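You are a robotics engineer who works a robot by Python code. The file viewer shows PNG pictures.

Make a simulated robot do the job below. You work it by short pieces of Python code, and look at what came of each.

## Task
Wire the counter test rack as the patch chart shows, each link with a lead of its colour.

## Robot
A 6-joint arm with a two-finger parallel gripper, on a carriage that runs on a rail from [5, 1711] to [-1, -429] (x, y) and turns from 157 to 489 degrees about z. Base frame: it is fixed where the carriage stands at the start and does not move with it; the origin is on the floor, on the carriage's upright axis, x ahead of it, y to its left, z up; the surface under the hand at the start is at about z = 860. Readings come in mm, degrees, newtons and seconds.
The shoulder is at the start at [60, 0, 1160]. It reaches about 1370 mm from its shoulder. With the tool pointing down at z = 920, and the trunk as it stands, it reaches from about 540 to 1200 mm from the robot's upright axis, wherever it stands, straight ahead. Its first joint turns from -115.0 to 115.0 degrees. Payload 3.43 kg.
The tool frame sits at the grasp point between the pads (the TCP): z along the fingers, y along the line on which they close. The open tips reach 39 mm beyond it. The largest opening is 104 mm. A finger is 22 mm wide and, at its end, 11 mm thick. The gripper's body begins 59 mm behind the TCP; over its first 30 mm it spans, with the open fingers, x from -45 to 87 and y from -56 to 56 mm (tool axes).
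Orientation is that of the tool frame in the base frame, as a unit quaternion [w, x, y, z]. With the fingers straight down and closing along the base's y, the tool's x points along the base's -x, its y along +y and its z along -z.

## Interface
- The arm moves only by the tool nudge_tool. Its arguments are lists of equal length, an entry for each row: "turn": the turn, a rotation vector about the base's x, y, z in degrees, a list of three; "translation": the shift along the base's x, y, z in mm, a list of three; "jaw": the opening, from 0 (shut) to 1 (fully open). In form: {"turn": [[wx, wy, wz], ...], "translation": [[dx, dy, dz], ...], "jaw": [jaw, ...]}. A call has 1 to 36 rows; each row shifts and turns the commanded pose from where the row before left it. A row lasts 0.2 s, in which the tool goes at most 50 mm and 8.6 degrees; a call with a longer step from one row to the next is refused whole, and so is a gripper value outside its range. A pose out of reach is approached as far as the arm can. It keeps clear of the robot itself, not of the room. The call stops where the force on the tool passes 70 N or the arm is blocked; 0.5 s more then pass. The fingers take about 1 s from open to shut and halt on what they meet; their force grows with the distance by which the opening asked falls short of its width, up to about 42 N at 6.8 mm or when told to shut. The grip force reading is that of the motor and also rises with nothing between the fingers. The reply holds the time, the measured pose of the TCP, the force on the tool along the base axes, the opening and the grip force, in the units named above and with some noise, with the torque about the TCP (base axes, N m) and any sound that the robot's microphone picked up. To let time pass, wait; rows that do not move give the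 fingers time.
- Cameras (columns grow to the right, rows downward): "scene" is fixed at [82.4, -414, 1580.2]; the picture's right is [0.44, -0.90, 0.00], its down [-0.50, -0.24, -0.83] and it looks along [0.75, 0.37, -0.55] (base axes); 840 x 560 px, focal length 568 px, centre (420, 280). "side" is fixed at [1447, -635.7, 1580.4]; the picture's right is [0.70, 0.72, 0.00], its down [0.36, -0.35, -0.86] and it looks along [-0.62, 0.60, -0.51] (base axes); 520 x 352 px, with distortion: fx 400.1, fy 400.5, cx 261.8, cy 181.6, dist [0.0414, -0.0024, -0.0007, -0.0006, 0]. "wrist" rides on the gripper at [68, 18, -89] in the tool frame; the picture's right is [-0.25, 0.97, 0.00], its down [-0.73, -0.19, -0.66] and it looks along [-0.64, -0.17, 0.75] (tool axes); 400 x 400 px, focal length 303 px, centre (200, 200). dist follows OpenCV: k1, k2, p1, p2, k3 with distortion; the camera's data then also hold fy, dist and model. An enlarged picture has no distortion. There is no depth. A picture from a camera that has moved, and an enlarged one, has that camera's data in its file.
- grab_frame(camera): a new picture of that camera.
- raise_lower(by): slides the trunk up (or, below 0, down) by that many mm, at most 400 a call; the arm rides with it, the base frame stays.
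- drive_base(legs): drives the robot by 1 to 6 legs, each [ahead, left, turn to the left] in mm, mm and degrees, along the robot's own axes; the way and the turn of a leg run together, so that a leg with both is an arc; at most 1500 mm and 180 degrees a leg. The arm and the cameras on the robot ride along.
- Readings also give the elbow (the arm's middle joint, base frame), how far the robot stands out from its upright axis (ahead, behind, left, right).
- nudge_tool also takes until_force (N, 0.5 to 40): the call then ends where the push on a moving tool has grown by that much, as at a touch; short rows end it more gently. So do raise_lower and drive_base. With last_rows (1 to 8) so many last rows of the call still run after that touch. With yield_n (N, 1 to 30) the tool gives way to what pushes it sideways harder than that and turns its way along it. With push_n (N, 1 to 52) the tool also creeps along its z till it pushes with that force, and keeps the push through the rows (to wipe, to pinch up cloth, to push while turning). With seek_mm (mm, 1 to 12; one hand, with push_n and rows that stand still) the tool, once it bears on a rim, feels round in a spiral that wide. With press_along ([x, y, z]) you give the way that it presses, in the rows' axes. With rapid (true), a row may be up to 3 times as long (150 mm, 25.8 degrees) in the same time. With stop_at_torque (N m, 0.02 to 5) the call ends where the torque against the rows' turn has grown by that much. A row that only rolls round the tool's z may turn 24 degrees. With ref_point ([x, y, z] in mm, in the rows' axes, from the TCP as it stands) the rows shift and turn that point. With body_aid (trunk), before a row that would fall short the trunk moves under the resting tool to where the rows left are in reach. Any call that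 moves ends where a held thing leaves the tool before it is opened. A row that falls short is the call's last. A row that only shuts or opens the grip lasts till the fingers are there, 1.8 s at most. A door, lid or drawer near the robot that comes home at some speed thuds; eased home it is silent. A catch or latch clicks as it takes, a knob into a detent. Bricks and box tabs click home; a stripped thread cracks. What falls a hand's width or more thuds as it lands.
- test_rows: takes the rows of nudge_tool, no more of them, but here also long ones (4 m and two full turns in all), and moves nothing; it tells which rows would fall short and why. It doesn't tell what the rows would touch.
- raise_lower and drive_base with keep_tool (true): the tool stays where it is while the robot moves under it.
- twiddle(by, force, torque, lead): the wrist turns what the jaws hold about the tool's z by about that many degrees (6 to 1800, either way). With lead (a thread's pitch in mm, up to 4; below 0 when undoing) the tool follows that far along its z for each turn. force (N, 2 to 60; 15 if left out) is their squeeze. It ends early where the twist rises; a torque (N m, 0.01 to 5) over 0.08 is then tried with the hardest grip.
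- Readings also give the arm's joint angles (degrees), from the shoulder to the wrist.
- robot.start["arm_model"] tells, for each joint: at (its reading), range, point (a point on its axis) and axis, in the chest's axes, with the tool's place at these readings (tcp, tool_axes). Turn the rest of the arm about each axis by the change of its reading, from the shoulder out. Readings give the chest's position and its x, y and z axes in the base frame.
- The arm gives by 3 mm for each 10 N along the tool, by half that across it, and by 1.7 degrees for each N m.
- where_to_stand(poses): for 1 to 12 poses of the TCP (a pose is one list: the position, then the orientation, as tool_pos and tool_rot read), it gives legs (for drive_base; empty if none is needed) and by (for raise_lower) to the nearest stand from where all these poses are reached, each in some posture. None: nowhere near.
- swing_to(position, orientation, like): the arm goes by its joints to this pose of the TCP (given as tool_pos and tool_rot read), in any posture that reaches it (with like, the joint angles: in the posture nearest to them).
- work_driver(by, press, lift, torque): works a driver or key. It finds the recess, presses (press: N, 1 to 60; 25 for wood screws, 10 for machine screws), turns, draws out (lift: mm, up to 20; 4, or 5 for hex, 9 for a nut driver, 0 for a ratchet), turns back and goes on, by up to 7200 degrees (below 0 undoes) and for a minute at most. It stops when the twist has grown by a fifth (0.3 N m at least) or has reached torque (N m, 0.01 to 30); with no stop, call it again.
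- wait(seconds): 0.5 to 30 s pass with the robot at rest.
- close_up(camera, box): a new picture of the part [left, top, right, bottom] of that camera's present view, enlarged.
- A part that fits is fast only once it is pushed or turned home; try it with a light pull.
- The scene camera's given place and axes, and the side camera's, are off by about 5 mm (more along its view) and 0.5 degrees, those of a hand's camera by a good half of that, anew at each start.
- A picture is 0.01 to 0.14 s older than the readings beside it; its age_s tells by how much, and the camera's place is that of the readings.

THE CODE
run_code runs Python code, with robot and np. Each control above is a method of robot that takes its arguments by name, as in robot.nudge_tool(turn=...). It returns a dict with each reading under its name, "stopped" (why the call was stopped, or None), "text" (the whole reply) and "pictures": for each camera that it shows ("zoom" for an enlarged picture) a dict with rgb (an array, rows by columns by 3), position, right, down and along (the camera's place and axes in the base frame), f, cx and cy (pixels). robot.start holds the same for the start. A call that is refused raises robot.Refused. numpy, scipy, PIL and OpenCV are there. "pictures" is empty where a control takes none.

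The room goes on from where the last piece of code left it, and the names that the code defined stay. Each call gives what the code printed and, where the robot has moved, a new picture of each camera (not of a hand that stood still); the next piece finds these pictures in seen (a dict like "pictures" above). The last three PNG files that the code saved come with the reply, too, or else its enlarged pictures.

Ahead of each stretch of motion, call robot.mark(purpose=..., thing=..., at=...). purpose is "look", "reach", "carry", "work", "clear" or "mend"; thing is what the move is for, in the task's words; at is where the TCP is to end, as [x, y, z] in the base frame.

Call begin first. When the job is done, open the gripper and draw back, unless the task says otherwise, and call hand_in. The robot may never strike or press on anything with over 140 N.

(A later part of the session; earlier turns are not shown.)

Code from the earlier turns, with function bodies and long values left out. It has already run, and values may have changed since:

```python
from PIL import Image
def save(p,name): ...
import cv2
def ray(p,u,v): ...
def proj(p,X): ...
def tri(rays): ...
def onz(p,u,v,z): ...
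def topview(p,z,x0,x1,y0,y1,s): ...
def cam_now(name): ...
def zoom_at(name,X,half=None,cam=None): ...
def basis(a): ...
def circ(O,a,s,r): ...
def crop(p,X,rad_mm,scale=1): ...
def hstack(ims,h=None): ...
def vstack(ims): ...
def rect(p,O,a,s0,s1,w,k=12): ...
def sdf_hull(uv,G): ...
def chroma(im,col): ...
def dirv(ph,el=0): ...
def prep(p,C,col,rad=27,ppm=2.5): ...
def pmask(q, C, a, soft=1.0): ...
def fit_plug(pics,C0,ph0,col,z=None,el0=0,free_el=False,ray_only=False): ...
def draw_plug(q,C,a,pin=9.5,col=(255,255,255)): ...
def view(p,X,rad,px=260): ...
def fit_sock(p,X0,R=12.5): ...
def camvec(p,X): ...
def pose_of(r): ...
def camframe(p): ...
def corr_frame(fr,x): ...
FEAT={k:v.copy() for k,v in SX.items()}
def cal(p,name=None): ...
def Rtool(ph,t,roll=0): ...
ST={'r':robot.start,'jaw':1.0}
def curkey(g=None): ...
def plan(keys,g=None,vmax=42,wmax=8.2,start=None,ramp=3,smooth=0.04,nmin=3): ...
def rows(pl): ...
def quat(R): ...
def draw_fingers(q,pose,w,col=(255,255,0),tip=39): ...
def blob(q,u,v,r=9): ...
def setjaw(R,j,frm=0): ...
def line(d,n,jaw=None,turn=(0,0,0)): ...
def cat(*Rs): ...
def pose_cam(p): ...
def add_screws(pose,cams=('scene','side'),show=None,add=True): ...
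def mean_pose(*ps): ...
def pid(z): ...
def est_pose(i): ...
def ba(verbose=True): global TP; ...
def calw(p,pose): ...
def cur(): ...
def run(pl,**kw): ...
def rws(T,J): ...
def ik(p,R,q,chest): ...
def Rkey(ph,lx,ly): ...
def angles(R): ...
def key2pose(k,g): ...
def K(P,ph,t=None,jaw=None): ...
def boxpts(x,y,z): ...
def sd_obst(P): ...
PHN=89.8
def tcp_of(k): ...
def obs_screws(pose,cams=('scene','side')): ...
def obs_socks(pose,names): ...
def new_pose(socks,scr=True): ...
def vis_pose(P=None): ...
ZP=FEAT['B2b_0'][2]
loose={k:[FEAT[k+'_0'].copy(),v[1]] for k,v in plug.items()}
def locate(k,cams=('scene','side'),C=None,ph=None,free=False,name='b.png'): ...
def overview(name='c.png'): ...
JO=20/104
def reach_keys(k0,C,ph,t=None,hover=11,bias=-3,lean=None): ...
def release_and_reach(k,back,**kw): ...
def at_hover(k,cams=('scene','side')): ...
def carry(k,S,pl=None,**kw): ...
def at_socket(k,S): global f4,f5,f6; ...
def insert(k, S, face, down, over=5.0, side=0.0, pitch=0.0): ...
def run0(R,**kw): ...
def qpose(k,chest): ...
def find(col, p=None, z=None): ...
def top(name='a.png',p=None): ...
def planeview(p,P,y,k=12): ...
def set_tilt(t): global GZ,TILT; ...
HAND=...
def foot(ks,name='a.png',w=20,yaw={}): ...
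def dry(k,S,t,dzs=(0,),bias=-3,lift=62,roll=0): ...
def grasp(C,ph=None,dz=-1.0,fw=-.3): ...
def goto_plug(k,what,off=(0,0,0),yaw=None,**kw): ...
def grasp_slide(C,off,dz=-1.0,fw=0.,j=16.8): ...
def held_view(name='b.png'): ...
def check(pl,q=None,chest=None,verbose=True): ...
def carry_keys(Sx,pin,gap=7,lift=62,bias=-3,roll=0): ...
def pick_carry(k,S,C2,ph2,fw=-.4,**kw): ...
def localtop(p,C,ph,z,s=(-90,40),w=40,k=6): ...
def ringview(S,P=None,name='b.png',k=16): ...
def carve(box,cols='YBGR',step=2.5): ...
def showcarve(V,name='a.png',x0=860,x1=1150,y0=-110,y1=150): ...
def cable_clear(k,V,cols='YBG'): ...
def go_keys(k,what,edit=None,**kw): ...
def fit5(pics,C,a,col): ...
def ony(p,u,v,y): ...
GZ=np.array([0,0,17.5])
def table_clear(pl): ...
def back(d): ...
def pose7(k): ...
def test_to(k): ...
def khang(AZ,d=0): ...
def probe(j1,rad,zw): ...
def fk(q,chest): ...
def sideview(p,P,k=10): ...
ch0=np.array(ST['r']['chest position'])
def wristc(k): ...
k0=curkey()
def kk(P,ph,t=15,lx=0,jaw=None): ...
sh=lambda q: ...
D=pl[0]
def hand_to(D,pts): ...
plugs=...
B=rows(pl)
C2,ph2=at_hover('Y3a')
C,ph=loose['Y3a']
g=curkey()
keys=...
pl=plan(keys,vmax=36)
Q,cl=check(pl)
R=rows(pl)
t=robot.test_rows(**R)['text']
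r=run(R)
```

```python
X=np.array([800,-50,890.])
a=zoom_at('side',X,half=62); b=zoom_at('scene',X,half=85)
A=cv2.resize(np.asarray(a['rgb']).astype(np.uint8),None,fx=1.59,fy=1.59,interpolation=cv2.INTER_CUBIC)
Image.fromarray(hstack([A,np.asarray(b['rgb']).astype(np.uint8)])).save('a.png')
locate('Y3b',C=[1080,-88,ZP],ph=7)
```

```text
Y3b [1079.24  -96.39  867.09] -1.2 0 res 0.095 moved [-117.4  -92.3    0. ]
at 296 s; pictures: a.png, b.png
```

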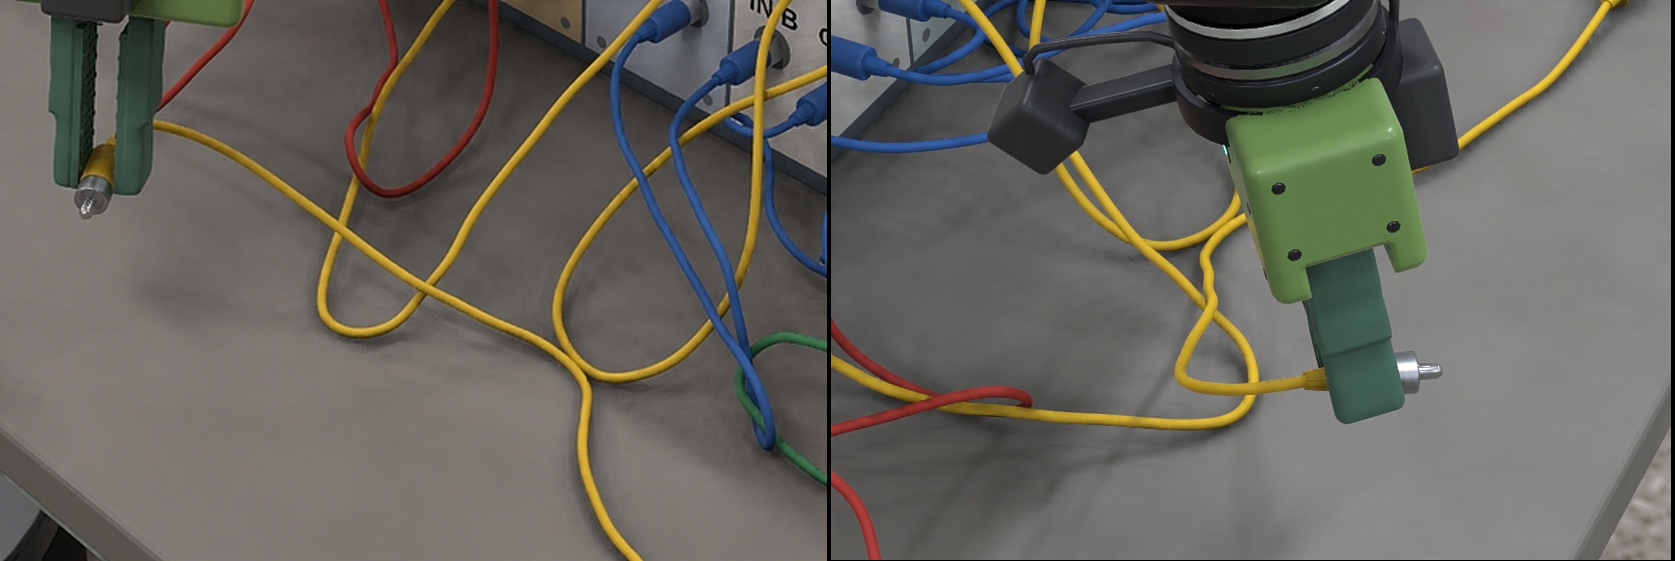

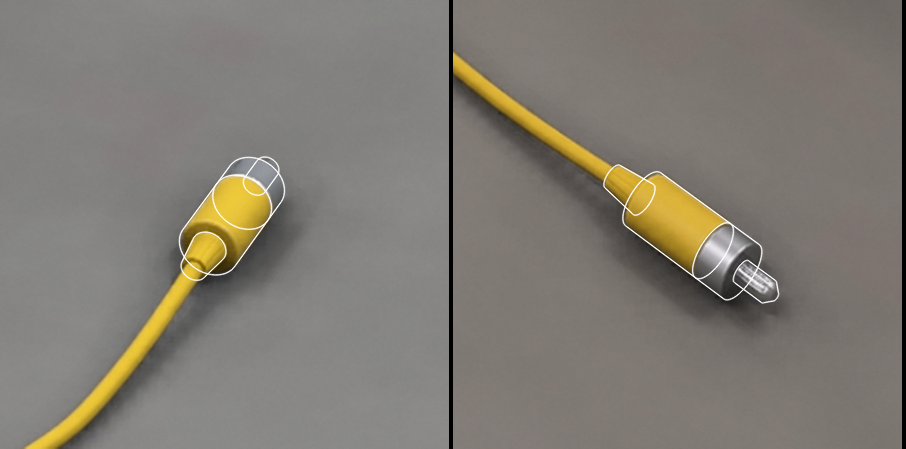

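```python
ke=carry_keys('NOUTA',9.5)
keys=[kk([735,-128,978],-34,12,jaw=0,lx=-5),kk([810,-98,1008],2,10,jaw=0,lx=-5),kk([905,-32,1012],42,12,jaw=0,lx=-4),kk([948,55,1002],76,14,jaw=0,lx=-1.5),ke[-2],ke[-1]]
print(np.round(keys,0)); pl=plan(keys); R=rows(pl); R['jaw']=[0]*len(R['jaw']); t=robot.test_rows(**R)['text']; assert t.startswith('every'),t
r=carry('Y3a','NOUTA',pl=pl); assert r['stopped'] is None; at_socket('Y3a','NOUTA'); ringview('NOUTA')
```

```text
[[ 735. -128.  978.  -34.    5.   -7.    0.]
 [ 810.  -98. 1008.    2.    5.    0.    0.]
 [ 905.  -32. 1012.   42.    5.    8.    0.]
 [ 948.   55. 1002.   76.    2.   14.    0.]
 [ 954.  108.  995.   90.    0.   15.    0.]
 [ 954.  118.  995.   90.    0.   15.    0.]]
n 21 ikerr 0.0 margin [ 98.  42.  29. 146.  56.  77.] maxstep [ 1.3  1.4  2.8  3.1  2.  10.6] min|J5| 33.4 clear [ 23.  83. 114.] at [21 21 21] end [-14.  40.  81.  18.  59. -94.]
   link centre to table/rack 189
rows 21 t 300.5 stop None key [954.0, 118.2, 995.3, 89.8, 0.1, 15.0, 0.0] read-cmd [-1.   1.6  1.4] [-0.29  0.12 -0.11] F [0.6, 0.7, 0.0] M [-0.06, 0.01, 0.01] w 13.8 gf 42.2 J [-14.4, 39.8, 0.0, 80.9, 17.0, 59.1, -93.8]
vis 8 [-0.33 -0.2   0.14 -0.01 -0.03  0.02] res 0.8
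vis-cmd [-1.1   1.22  1.19] [-0.2  0.  -0.3]
socket-G [ 1.22 33.27 -1.59] [89.6   0.05 14.71]
at 301 s; pictures: scene, wrist, side, a.png, b.png
```

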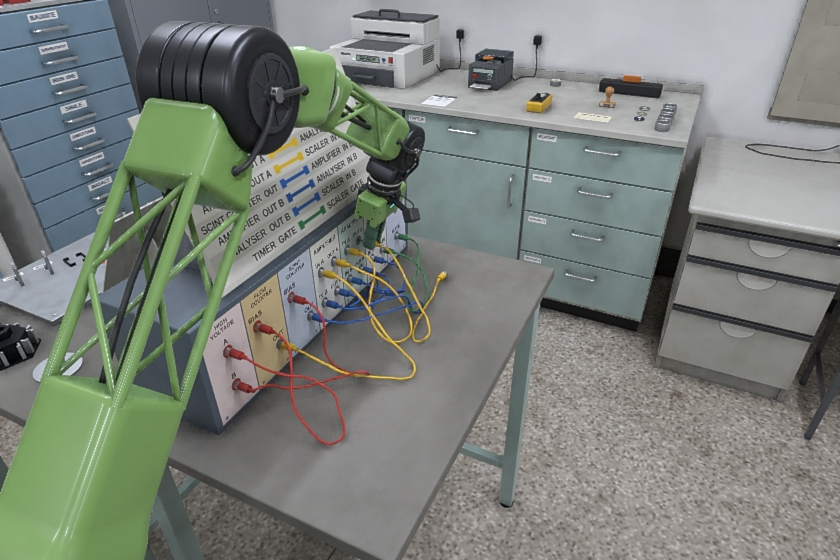

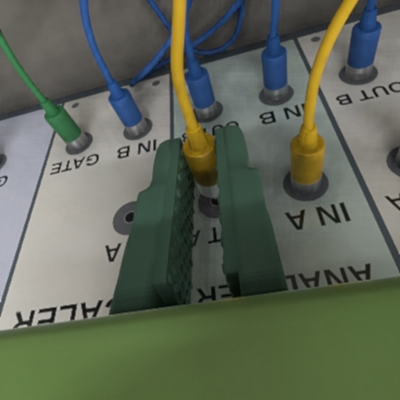

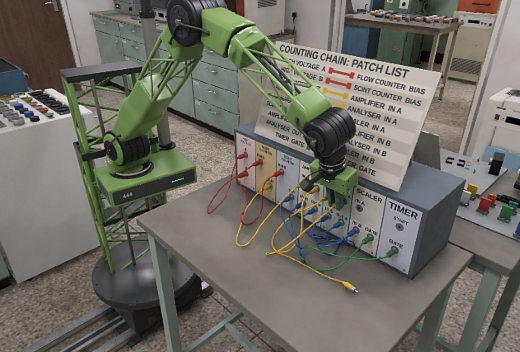

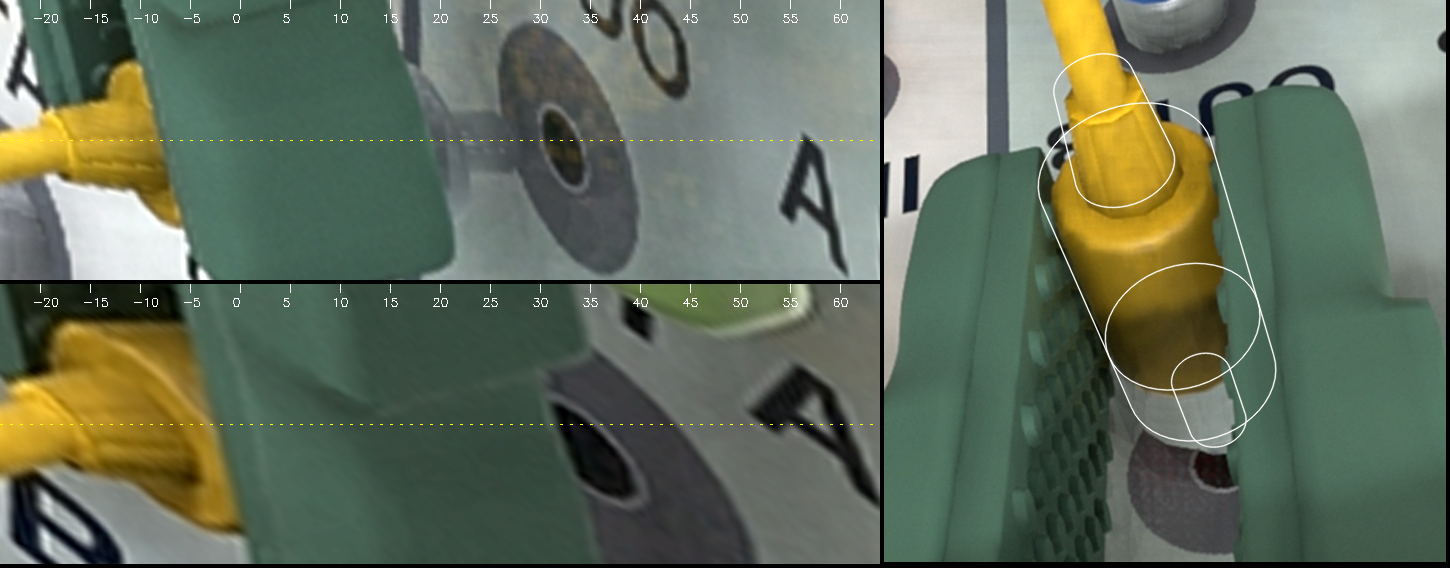

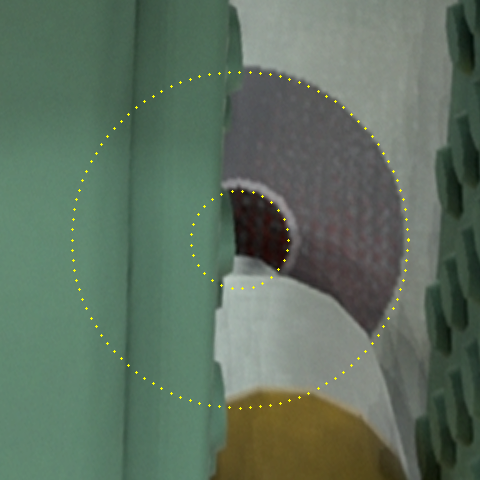

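```python
r=insert('Y3a','NOUTA',18.9,.3,over=5)
ov=overview(); print(find('Y')); top('a.png')
```

```text
gap 4.9 lateral [ 1.01 -0.   -1.14] turn [ 0. -0.  0.]
rows 9 t 303.0 stop None key [954.0, 138.4, 995.4, 89.6, 0.1, 14.7, 0.0] read-cmd [ 0.1 -4.4  0.4] [-0.4   0.17  0.01] F [-2.3, -10.0, -1.1] M [-0.22, 0.04, 0.04] w 13.8 gf 41.8 J [-15.4, 40.1, 0.0, 80.5, 16.6, 59.1, -92.6]
   heard: snap
vis 8 [-0.42  0.04  0.57 -0.01 -0.08  0.04] res 0.9
collar gap -0.2 overtravel 4.4 lat [-0.12  0.    0.21]
[(1079, 19, 434)]
at 303 s; pictures: scene, wrist, side, c.png, a.png
```

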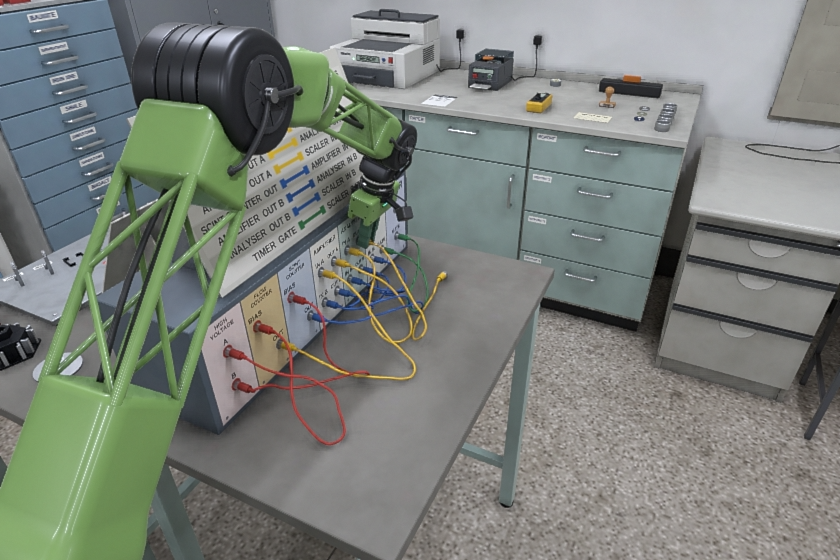

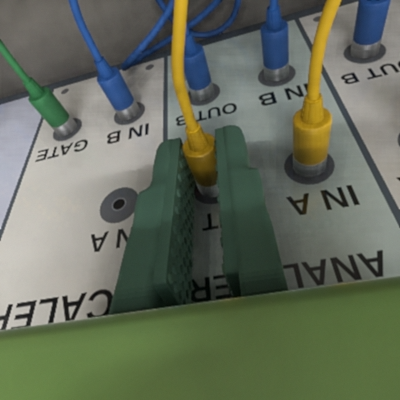

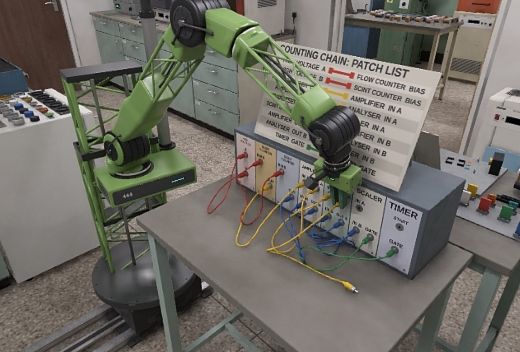

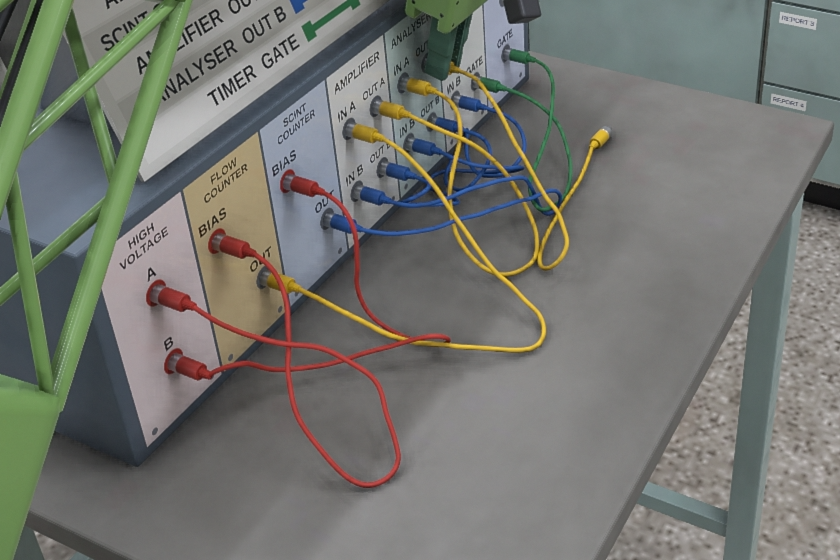

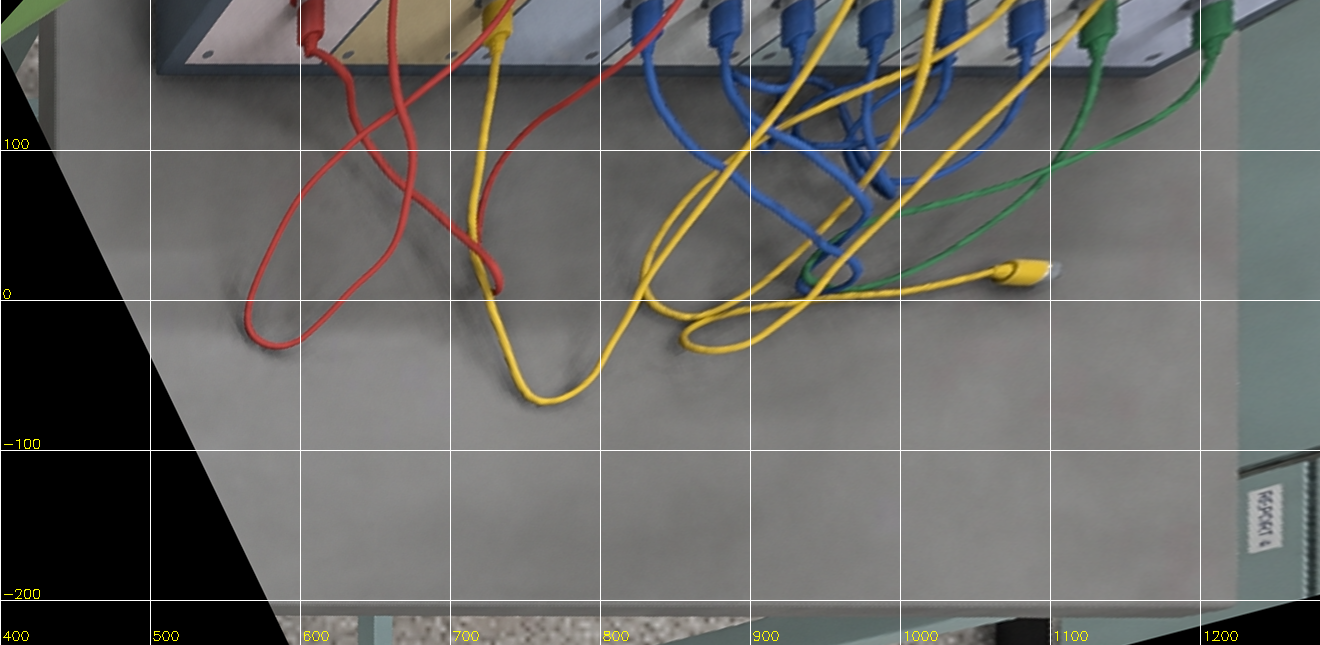

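```python
locate('Y3b',C=[1078,19,ZP],ph=3); foot(['Y3b'],w=16.8)
X=np.array([1010,40,910.])
pa=cal(zoom_at('side',X,half=62)); pb=cal(zoom_at('scene',X,half=85))
C,ph=loose['Y3b']; P=key2pose(K(C,ph),GZ); Hh=P[0]+HAND@P[1].T
ims=[]
for p in(pa,pb):
    im=np.asarray(p['rgb']).astype(np.uint8).copy(); s=560/im.shape[0]; im=cv2.resize(im,None,fx=s,fy=s,interpolation=cv2.INTER_CUBIC)
    for u in proj(p,Hh)*s: cv2.circle(im,(int(u[0]),int(u[1])),2,(255,255,255),-1)
    cam=P[0]+P[1]@[68,18,-89]; u=proj(p,cam)*s; cv2.circle(im,(int(u[0]),int(u[1])),8,(255,0,255),2)
    ims.append(im)
print(cam); Image.fromarray(hstack(ims)).save('c.png')
```

```text
Y3b [1079.26   18.76  867.09] -2.4 0 res 0.098 moved [  0.  115.1   0. ]
[986.51493297  40.61777903 953.5663239 ]
at 303 s; pictures: b.png, a.png, c.png
```

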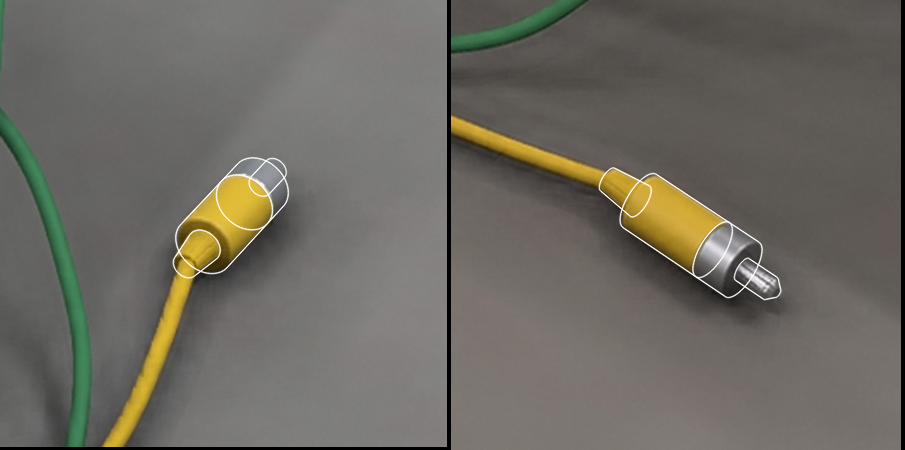

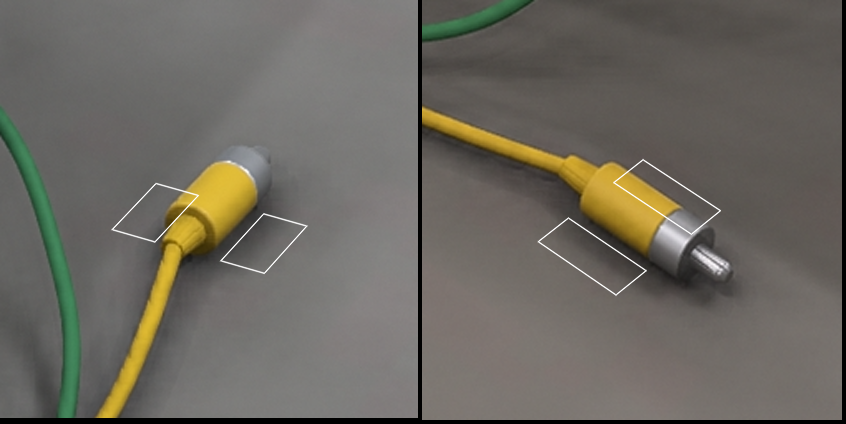

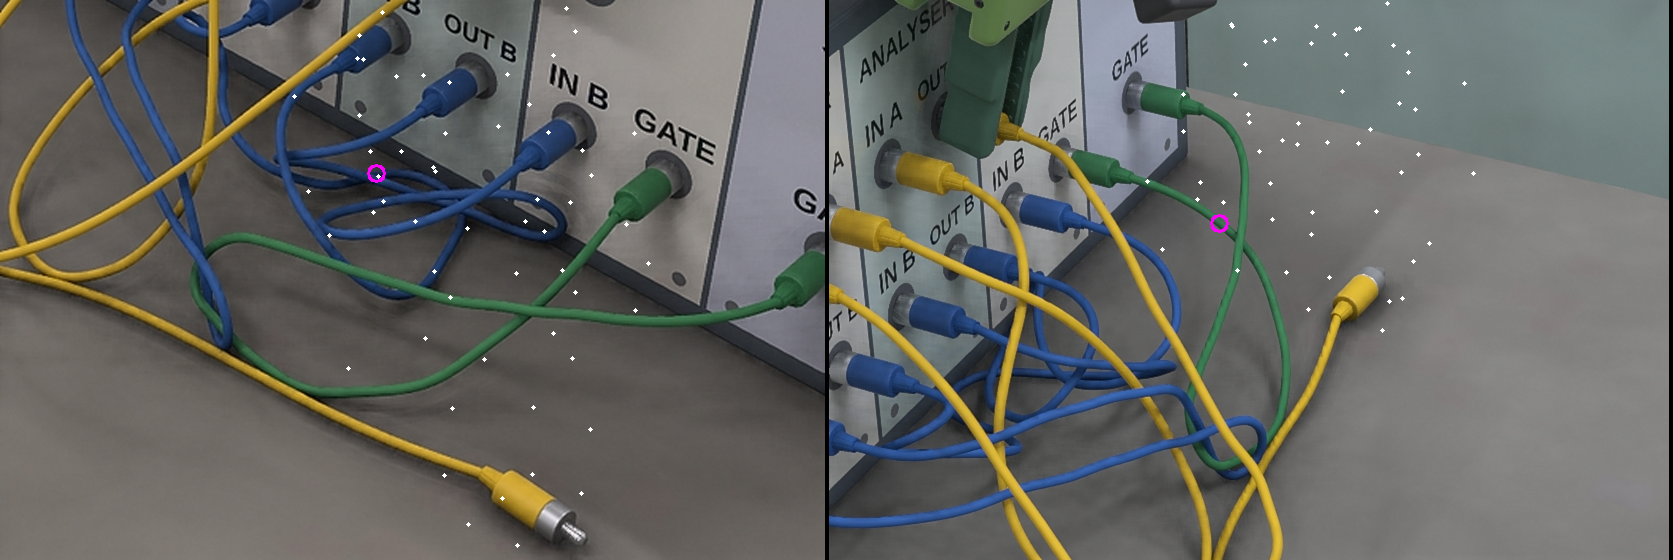

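```python
def ray(p,u,v):
    d=np.array(p['along'])+np.array(p['right'])*(u-p['cx'])/p['f']+np.array(p['down'])*(v-p['cy'])/p['f']; return np.array(p['position']),d/np.linalg.norm(d)
sA=560/np.asarray(pa['rgb']).shape[0]; offB=829
def dens(L,n=200):
    L=np.array(L,float); s=np.r_[0,np.cumsum(np.linalg.norm(np.diff(L,axis=0),axis=1))]; u=np.linspace(0,s[-1],n); return np.c_[np.interp(u,s,L[:,0]),np.interp(u,s,L[:,1])]
def tri(LA,LB):
    RB=[ray(pb,u-offB,v) for u,v in dens(LB)]; out=[]
    for u,v in dens(LA,14):
        o,d=ray(pa,u/sA,v/sA); best=None
        for o2,d2 in RB:
            t=np.linalg.lstsq(np.c_[d,-d2],o2-o,rcond=None)[0]; X1=o+d*t[0]; e=np.linalg.norm(X1-o2-d2*t[1])
            if best is None or e<best[0]: best=(e,X1)
        out.append(np.r_[best[1],best[0]])
    return np.array(out)
gr=tri([(765,305),(700,320),(600,318),(500,305),(400,283),(300,250),(240,237),(205,252)],[(1205,108),(1230,125),(1243,165),(1243,220),(1237,275),(1220,325),(1198,375),(1188,410)])
ye=tri([(400,2),(330,55),(250,120),(170,175),(80,225),(0,257)],[(1020,135),(1060,155),(1100,205),(1140,285),(1185,365),(1230,440),(1265,495),(1277,550)])
print(gr.round(0)); print(ye.round(0))
k0=curkey(); k0[:3]-=dirv(PHN)*ST['back']; k0[6]=JO; keys=reach_keys(k0,C,ph,bias=0)
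keys=[keys[0],kk([985,92,1030],76,14),kk([1055,36,1005],34,13),kk([1080,19,935],3,15),kk(C+[0,0,25],ph),keys[-1]]
print(np.round(keys,0)); pl=plan(keys,start=k0,vmax=42); Q,cl=check(pl); D=pl[0]
fing=np.array([[x,y,z] for x in(-11,11) for y in(-21,21) for z in np.linspace(-59,22,8)]); camb=np.array([[68+a,18+b,-89+c] for a in(-18,18) for b in(-18,18) for c in(-18,18)])
def dist(D,pts,Hs): return [int(np.min(np.linalg.norm((lambda P:P[0]+Hs@P[1].T)(key2pose(k,GZ))[:,None]-pts[None],axis=2))) for k in D]
for nm,pts in(('green',gr[:,:3]),('yellow',ye[:,:3]),('plugs',plugs)): print(nm,dist(D,pts,np.vstack([HAND,fing,camb])))
```

```text
[[1114.  110.  926.    0.]
 [1105.   94.  925.    0.]
 [1094.   85.  922.    0.]
 [1081.   76.  920.    0.]
 [1067.   69.  916.    0.]
 [1053.   62.  914.    0.]
 [1038.   56.  911.    0.]
 [1022.   50.  910.    0.]
 [1006.   45.  909.    0.]
 [ 990.   40.  907.    0.]
 [ 972.   36.  906.    0.]
 [ 954.   33.  903.    0.]
 [ 936.   29.  900.    0.]
 [ 925.   18.  893.   11.]]
[[952.  95. 989.   0.]
 [948.  83. 982.   0.]
 [943.  72. 975.   0.]
 [938.  62. 966.   0.]
 [932.  52. 957.   0.]
 [927.  42. 948.   0.]
 [921.  32. 940.   0.]
 [915.  21. 932.   0.]
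 [909.  10. 925.   0.]
 [902.  -1. 918.   0.]
 [895. -12. 912.   0.]
 [889. -23. 906.   0.]
 [880. -33. 900.   0.]
 [870. -42. 892.   0.]]
[[ 954.  128. 1019.   90.    0.   15.    0.]
 [ 985.   92. 1030.   76.    3.   14.    0.]
 [1055.   36. 1005.   34.   11.    7.    0.]
 [1080.   19.  935.    3.   15.    1.    0.]
 [1079.   19.  892.   -2.   15.   -1.    0.]
 [1079.   19.  878.   -2.   15.   -1.    0.]]
n 16 ikerr 0.01 margin [ 97.  57.  66. 147.  54.  79.] maxstep [1.  1.2 1.7 2.4 2.9 9.2] min|J5| 40.0 clear [ 7. 67. 99.] at [0 0 0] end [-12.  50.  75.  -2.  40.   6.]
   link centre to table/rack 165
green [117, 124, 130, 123, 117, 112, 108, 104, 97, 89, 80, 68, 53, 36, 24, 21, 22]
yellow [34, 34, 35, 33, 39, 48, 59, 71, 83, 92, 97, 91, 72, 50, 33, 28, 25]
plugs [22, 23, 34, 51, 69, 84, 100, 103, 99, 96, 93, 88, 82, 77, 67, 49, 42]
at 303 s; pictures: none, as the robot has not moved
```

```python
B=rows(pl); B['jaw']=[JO]*len(B['jaw']); R=cat(rws([-dirv(PHN)*ST['back'],[0,0,0]],[0,JO]),B); t=robot.test_rows(**R)['text']; assert t.startswith('every'),t
robot.mark(purpose='reach',thing='yellow lead, second plug',at=tcp_of(K(C,ph)))
r=run(R); assert r['stopped'] is None; C2,ph2=at_hover('Y3b')
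```

```text
rows 18 t 307.2 stop None key [1079.3, 18.8, 878.1, -2.4, 15.0, -0.6, 0.2] read-cmd [ 0.8 -1.7 -1. ] [-0.09 -0.06  0.4 ] F [0.3, -0.5, -0.1] M [-0.02, 0.02, 0.0] w 19.6 gf 0.0 J [-11.6, 49.7, 0.0, 75.1, -1.6, 40.2, 4.9]
vis 8 [-0.23  0.12  0.28 -0.01  0.01  0.  ] res 0.8
vis-cmd [-0.26 -1.1  -0.35] [ 0.4  -0.01  0.03]
wrist fit [-0.01  0.05  0.  ] -0.5 0.118 G-C [-0.25 -1.15 10.65]
at 307 s; pictures: scene, wrist, side, a.png
```

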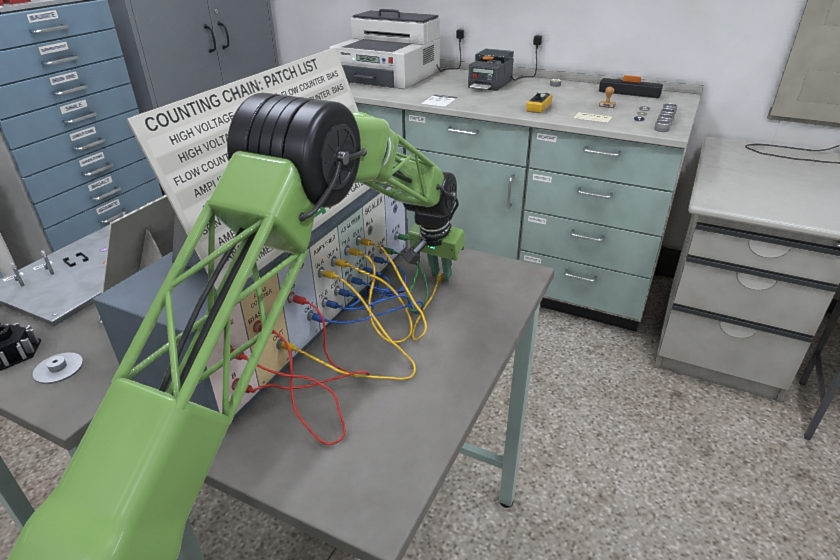

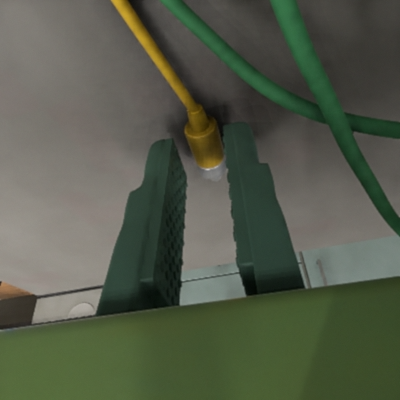

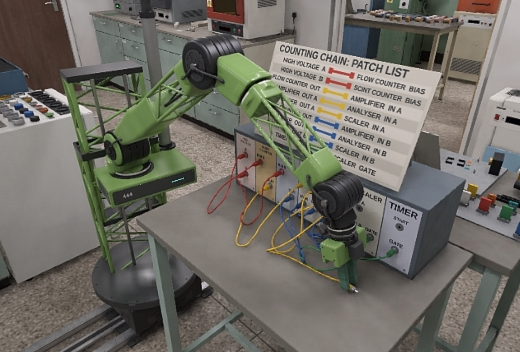

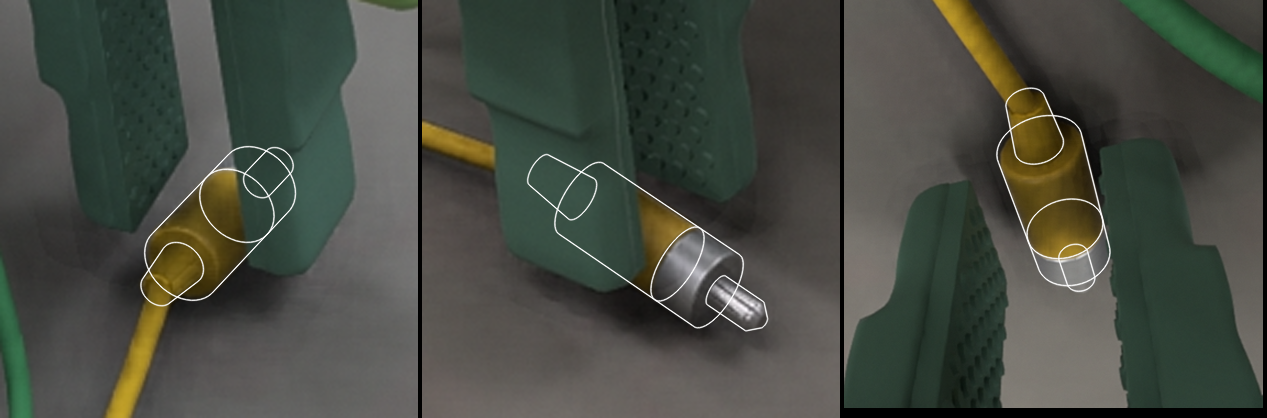

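```python
C,ph=loose['Y3b']; grasp((C2+C)/2,fw=-.3)
g=curkey(); ke=carry_keys('CINA',9.5)
keys=[kk(g[:3]+[0,-1,14],g[3]+1,jaw=0),kk([1072,14,945],20,14,jaw=0),kk([1042,36,994],52,13,jaw=0),kk([1010,80,999],80,14.5,jaw=0),ke[-2],ke[-1]]
pl=plan(keys); D=pl[0]
for nm,pts in(('green',gr[:,:3]),('yellow',ye[:,:3])): print(nm,dist(D,pts,np.vstack([HAND,fing,camb])))
R=rows(pl); R['jaw']=[0]*len(R['jaw']); t=robot.test_rows(**R)['text']; assert t.startswith('every'),t
r=carry('Y3b','CINA',pl=pl); assert r['stopped'] is None; at_socket('Y3b','CINA'); ringview('CINA')
```

```text
rows 6 t 309.0 stop None key [1079.0, 18.8, 866.1, -2.0, 15.0, -0.6, 0.0] read-cmd [ 2.  -0.9  1.4] [-0.02 -0.18  0.01] F [0.5, -0.7, 1.6] M [-0.02, 0.01, -0.02] w 13.8 gf 38.0 J [-11.7, 50.3, 0.0, 75.4, -1.6, 39.2, 4.9]
   mean force: [-0.44, 0.28, 3.45]
green [21, 23, 21, 30, 36, 47, 59, 69, 76, 79, 81, 81, 82, 83, 87, 92]
yellow [21, 25, 33, 45, 63, 81, 85, 90, 86, 77, 66, 53, 41, 33, 28, 31]
n 15 ikerr 0.01 margin [ 98.  61.  69. 147.  51.  78.] maxstep [0.9 1.  0.9 2.5 2.5 9.7] min|J5| 39.1 clear [23. 71. 95.] at [15  0  0] end [-14.  44.  73.  17.  63. -93.]
   link centre to table/rack 162
rows 15 t 312.4 stop None key [1002.1, 118.1, 995.3, 89.8, 0.1, 15.0, 0.0] read-cmd [ 1.8  0.2 -1.6] [-0.05  0.18  0.06] F [-0.6, 0.4, 0.1] M [0.01, -0.02, -0.01] w 13.8 gf 38.4 J [-14.0, 44.1, 0.0, 72.0, 16.9, 63.9, -93.1]
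vis 8 [-0.08  0.21  0.51  0.   -0.01  0.  ] res 0.5
vis-cmd [ 1.02 -0.04 -1.  ] [-0.05 -0.2   0.07]
socket-G [-0.9  34.54  0.6 ] [89.74 -0.15 15.07]
at 312 s; pictures: scene, wrist, side, a.png, b.png
```

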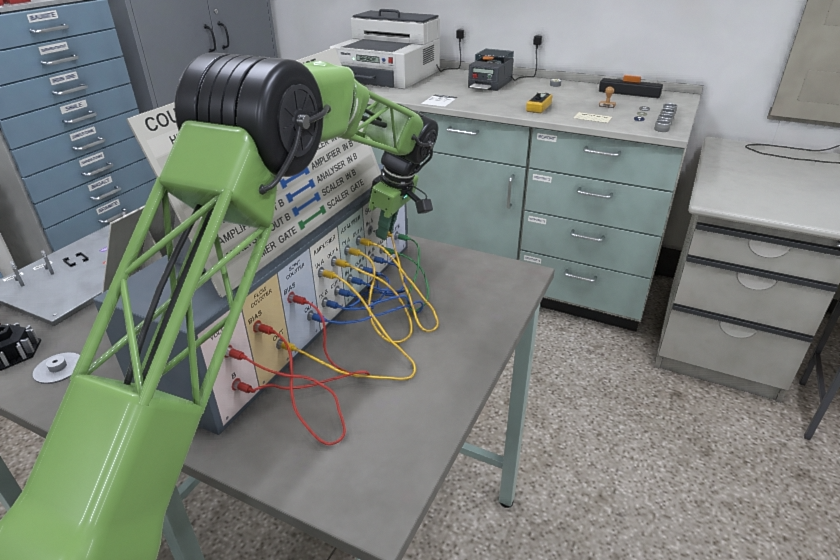

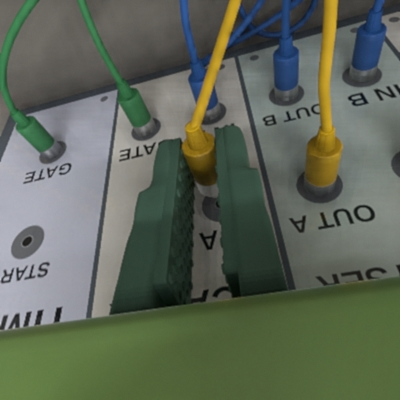

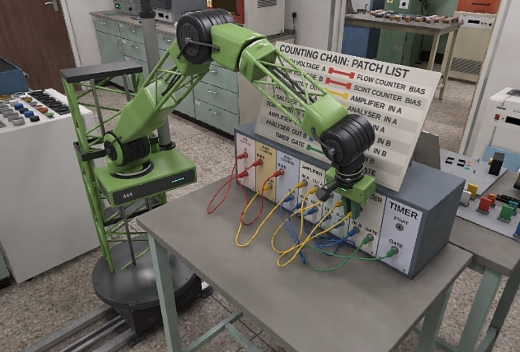

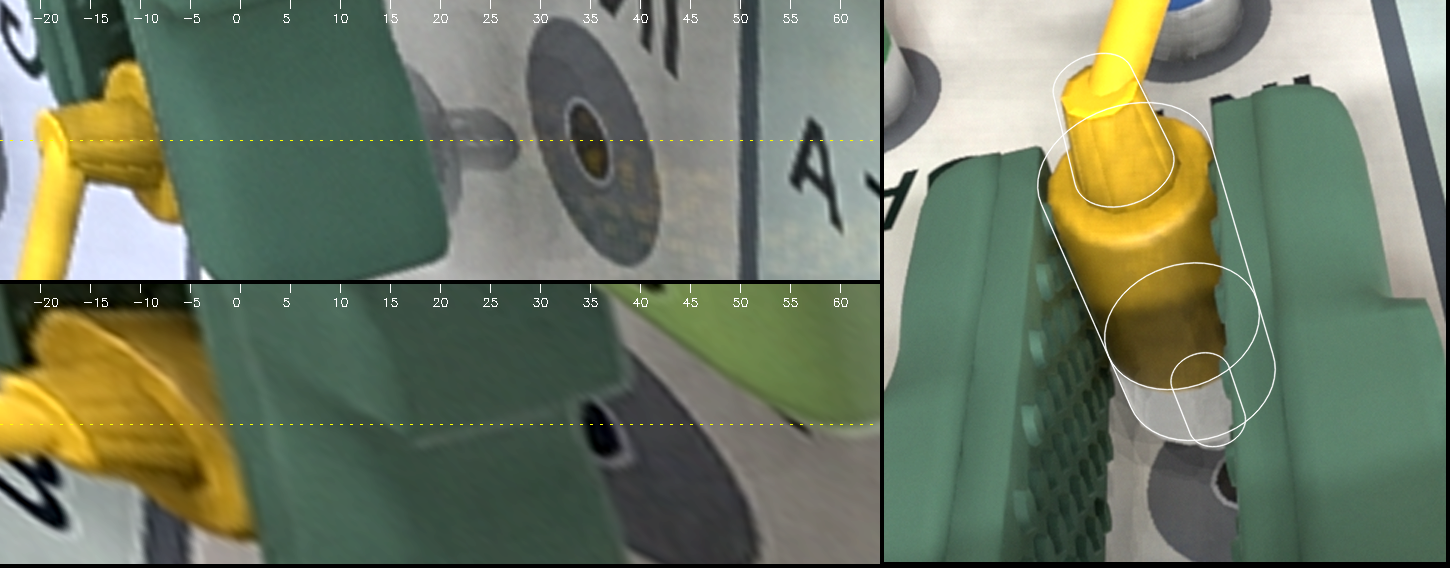

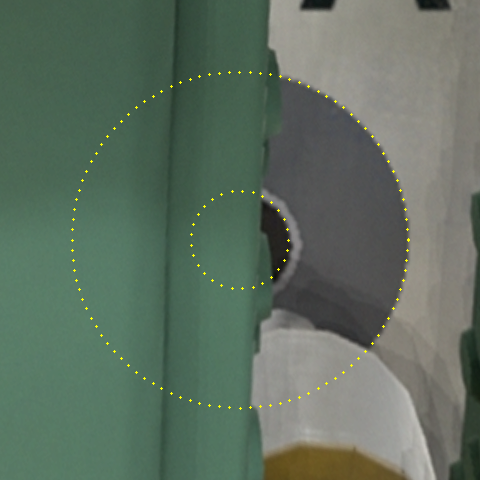

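```python
r=insert('Y3b','CINA',18.3,-.1,over=5)
```

```text
gap 6.7 lateral [-1.04  0.    0.47] turn [-0.  0.  0.]
rows 9 t 314.4 stop None key [1002.1, 138.9, 994.8, 89.7, -0.2, 15.1, 0.0] read-cmd [ 0.5 -4.6 -0.5] [-0.45 -0.   -0.15] F [-0.9, -13.7, -2.8] M [-0.29, 0.0, 0.03] w 13.8 gf 38.8 J [-15.1, 44.1, 0.0, 71.8, 16.2, 63.8, -91.6]
   heard: snap
vis 8 [-0.45  0.55  0.93 -0.01 -0.    0.01] res 0.8
collar gap -0.44 overtravel 4.16 lat [-0.14  0.    0.57]
at 314 s; pictures: scene, wrist, side, 935_zoom.png, 936_zoom.png
```

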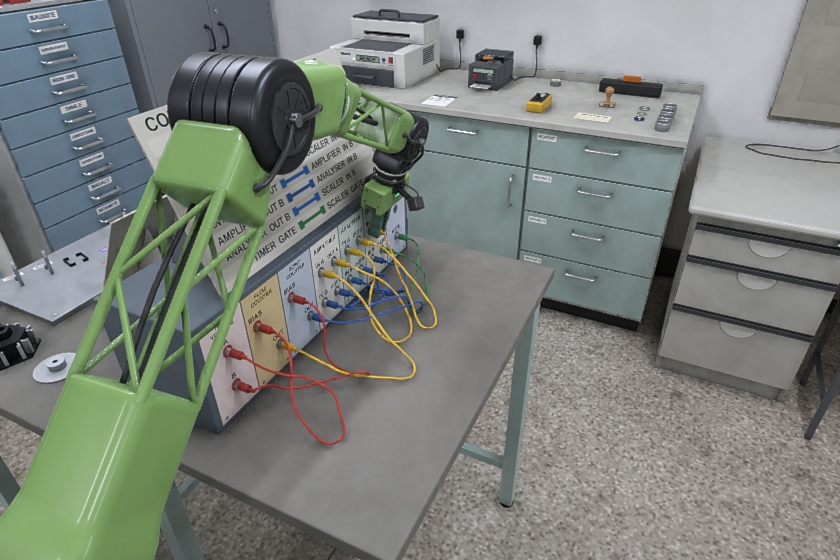

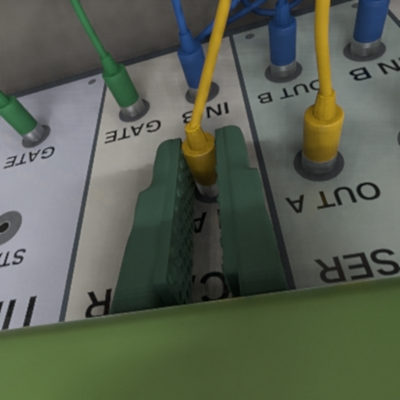

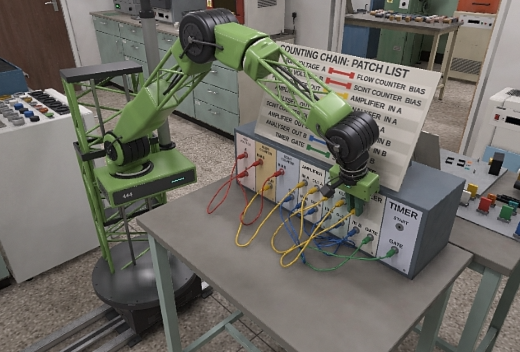

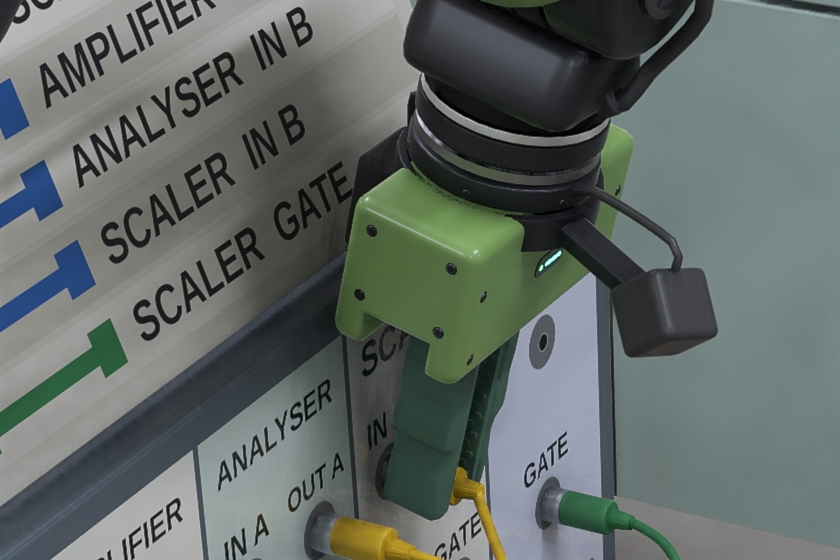

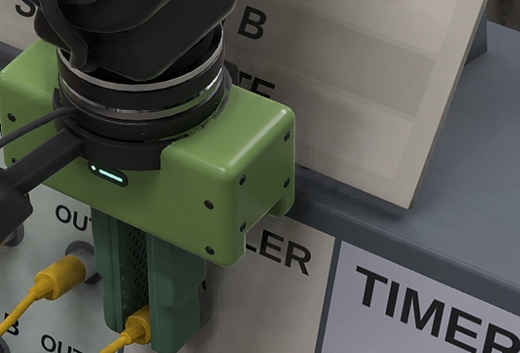

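```python
k0=curkey(); k0[:3]-=dirv(PHN)*ST['back']; k0[6]=JO; Rm=Rkey(*k0[3:6]); k1=k0.copy(); k1[:3]-=Rm[:,2]*24
keys=[k1,kk([992,70,1062],89.8,14,jaw=.45),kk([955,-50,1110],89.8,8,jaw=.9),kk([920,-130,1130],89.8,4,jaw=1)]
pl=plan(keys,start=k0,vmax=42); Q,cl=check(pl); assert cl[2:].min()>5
B=rows(pl); print(np.round(B['jaw'],2)); R=cat(rws([-dirv(PHN)*ST['back'],[0,0,0]],[0,JO]),B); t=robot.test_rows(**R)['text']; assert t.startswith('every'),t
robot.mark(purpose='clear',thing='counter test rack',at=tcp_of(keys[-1]))
r=run(R); ov=overview()
```

```text
n 11 ikerr 0.01 margin [ 97.  52.  68. 147.  43.  72.] maxstep [1.8 1.3 1.1 2.1 1.8 1.2] min|J5| 63.6 clear [ 7. 67. 97.] at [0 0 0] end [  -1.   34.   75.    4.   72. -100.]
   link centre to table/rack 162
[0.19 0.2  0.31 0.47 0.61 0.76 0.87 0.94 0.98 1.   1.  ]
rows 13 t 317.7 stop None key [920.0, -130.0, 1130.0, 89.8, 0.0, 4.0, 1.0] read-cmd [ 0.7 -1.7 -0.1] [ 0.3  -0.07 -0.05] F [-0.4, -0.4, -0.3] M [0.02, 0.02, 0.0] w 101.7 gf 0.1 J [-0.7, 33.7, 0.0, 75.0, 4.4, 71.9, -100.2]
at 318 s; pictures: scene, wrist, side, c.png
```

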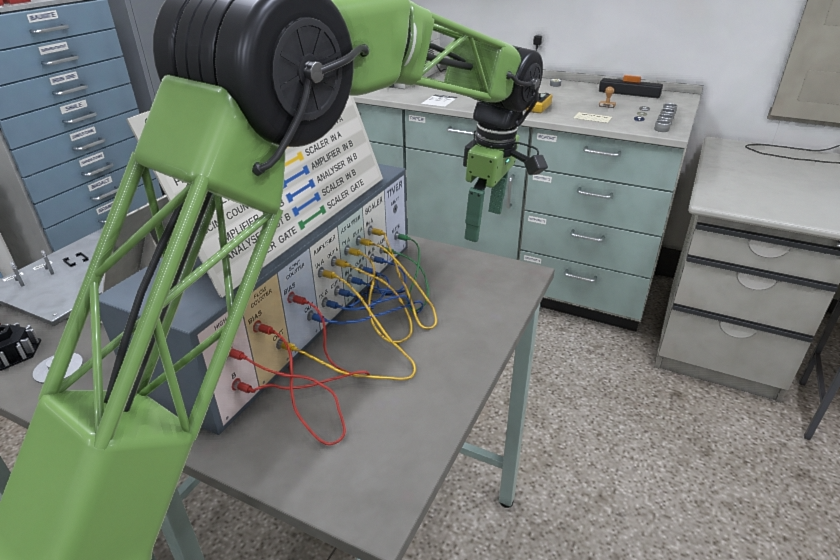

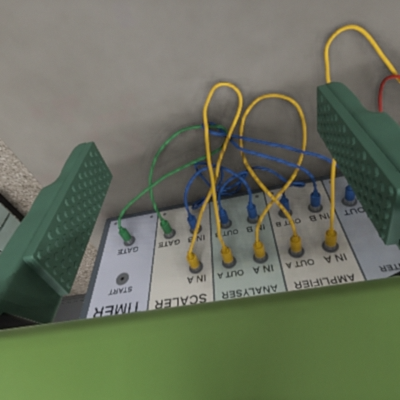

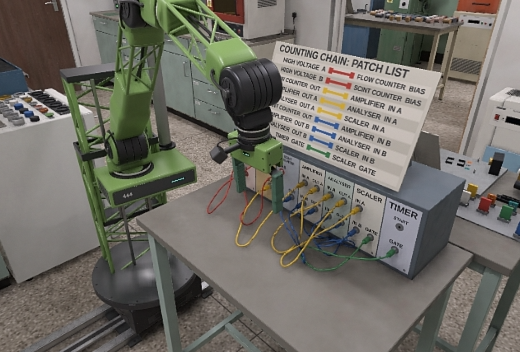

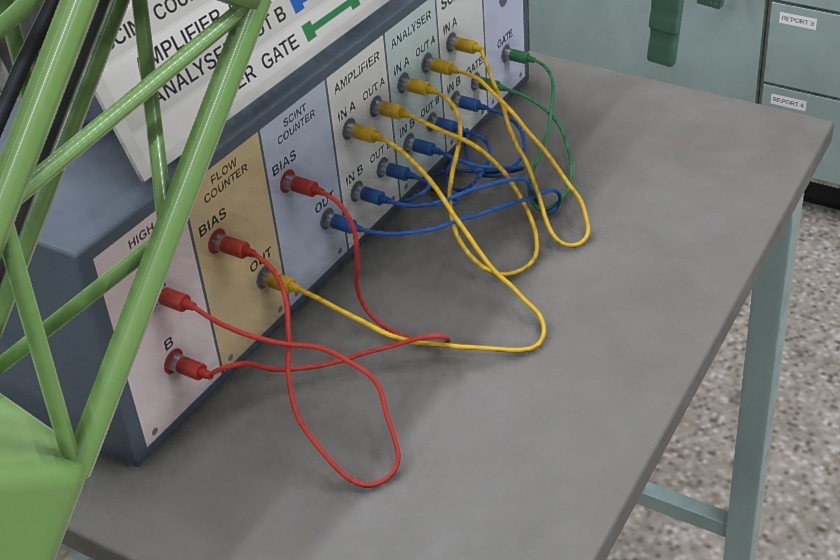

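```python
S18=['HVA','FBIAS','HVB','SBIAS','FOUT','AINA','AOUTA','NINA','NOUTA','CINA','SOUT','AINB','AOUTB','NINB','NOUTB','CINB','TGATE','CGATE']
n=dirv(PHN); tiles=[]
for S in S18:
    nm='side' if S in('HVA','CGATE','TGATE','CINB','NOUTB','NINB') else 'scene'
    Cc=FEAT[S]-n*18.3; q=view(cal(zoom_at(nm,Cc)),FEAT[S]-n*14,30,230)
    draw_plug(q,Cc,n,0.1); cv2.putText(q['rgb'],S+' '+nm,(4,16),0,.5,(255,255,255),1); tiles.append(q['rgb'])
Image.fromarray(vstack([hstack(tiles[i:i+6]) for i in(0,6,12)])).save('a.png')
a=robot.close_up(camera='side',box=[255,35,455,200])['pictures']['zoom']['rgb']; b=robot.close_up(camera='side',box=[260,160,430,280])['pictures']['zoom']['rgb']
up=lambda x: cv2.resize(np.asarray(x).astype(np.uint8),None,fx=1.6,fy=1.6,interpolation=cv2.INTER_CUBIC)
Image.fromarray(hstack([up(a),up(b)])).save('b.png')
w=robot.close_up(camera='wrist',box=[90,70,370,350])['pictures']['zoom']['rgb']; s2=robot.close_up(camera='scene',box=[295,205,450,345])['pictures']['zoom']['rgb']
Image.fromarray(hstack([up(np.asarray(w)[::-1,::-1]),np.asarray(s2).astype(np.uint8)])).save('c.png')
```

```text
at 318 s; pictures: a.png, b.png, c.png
```

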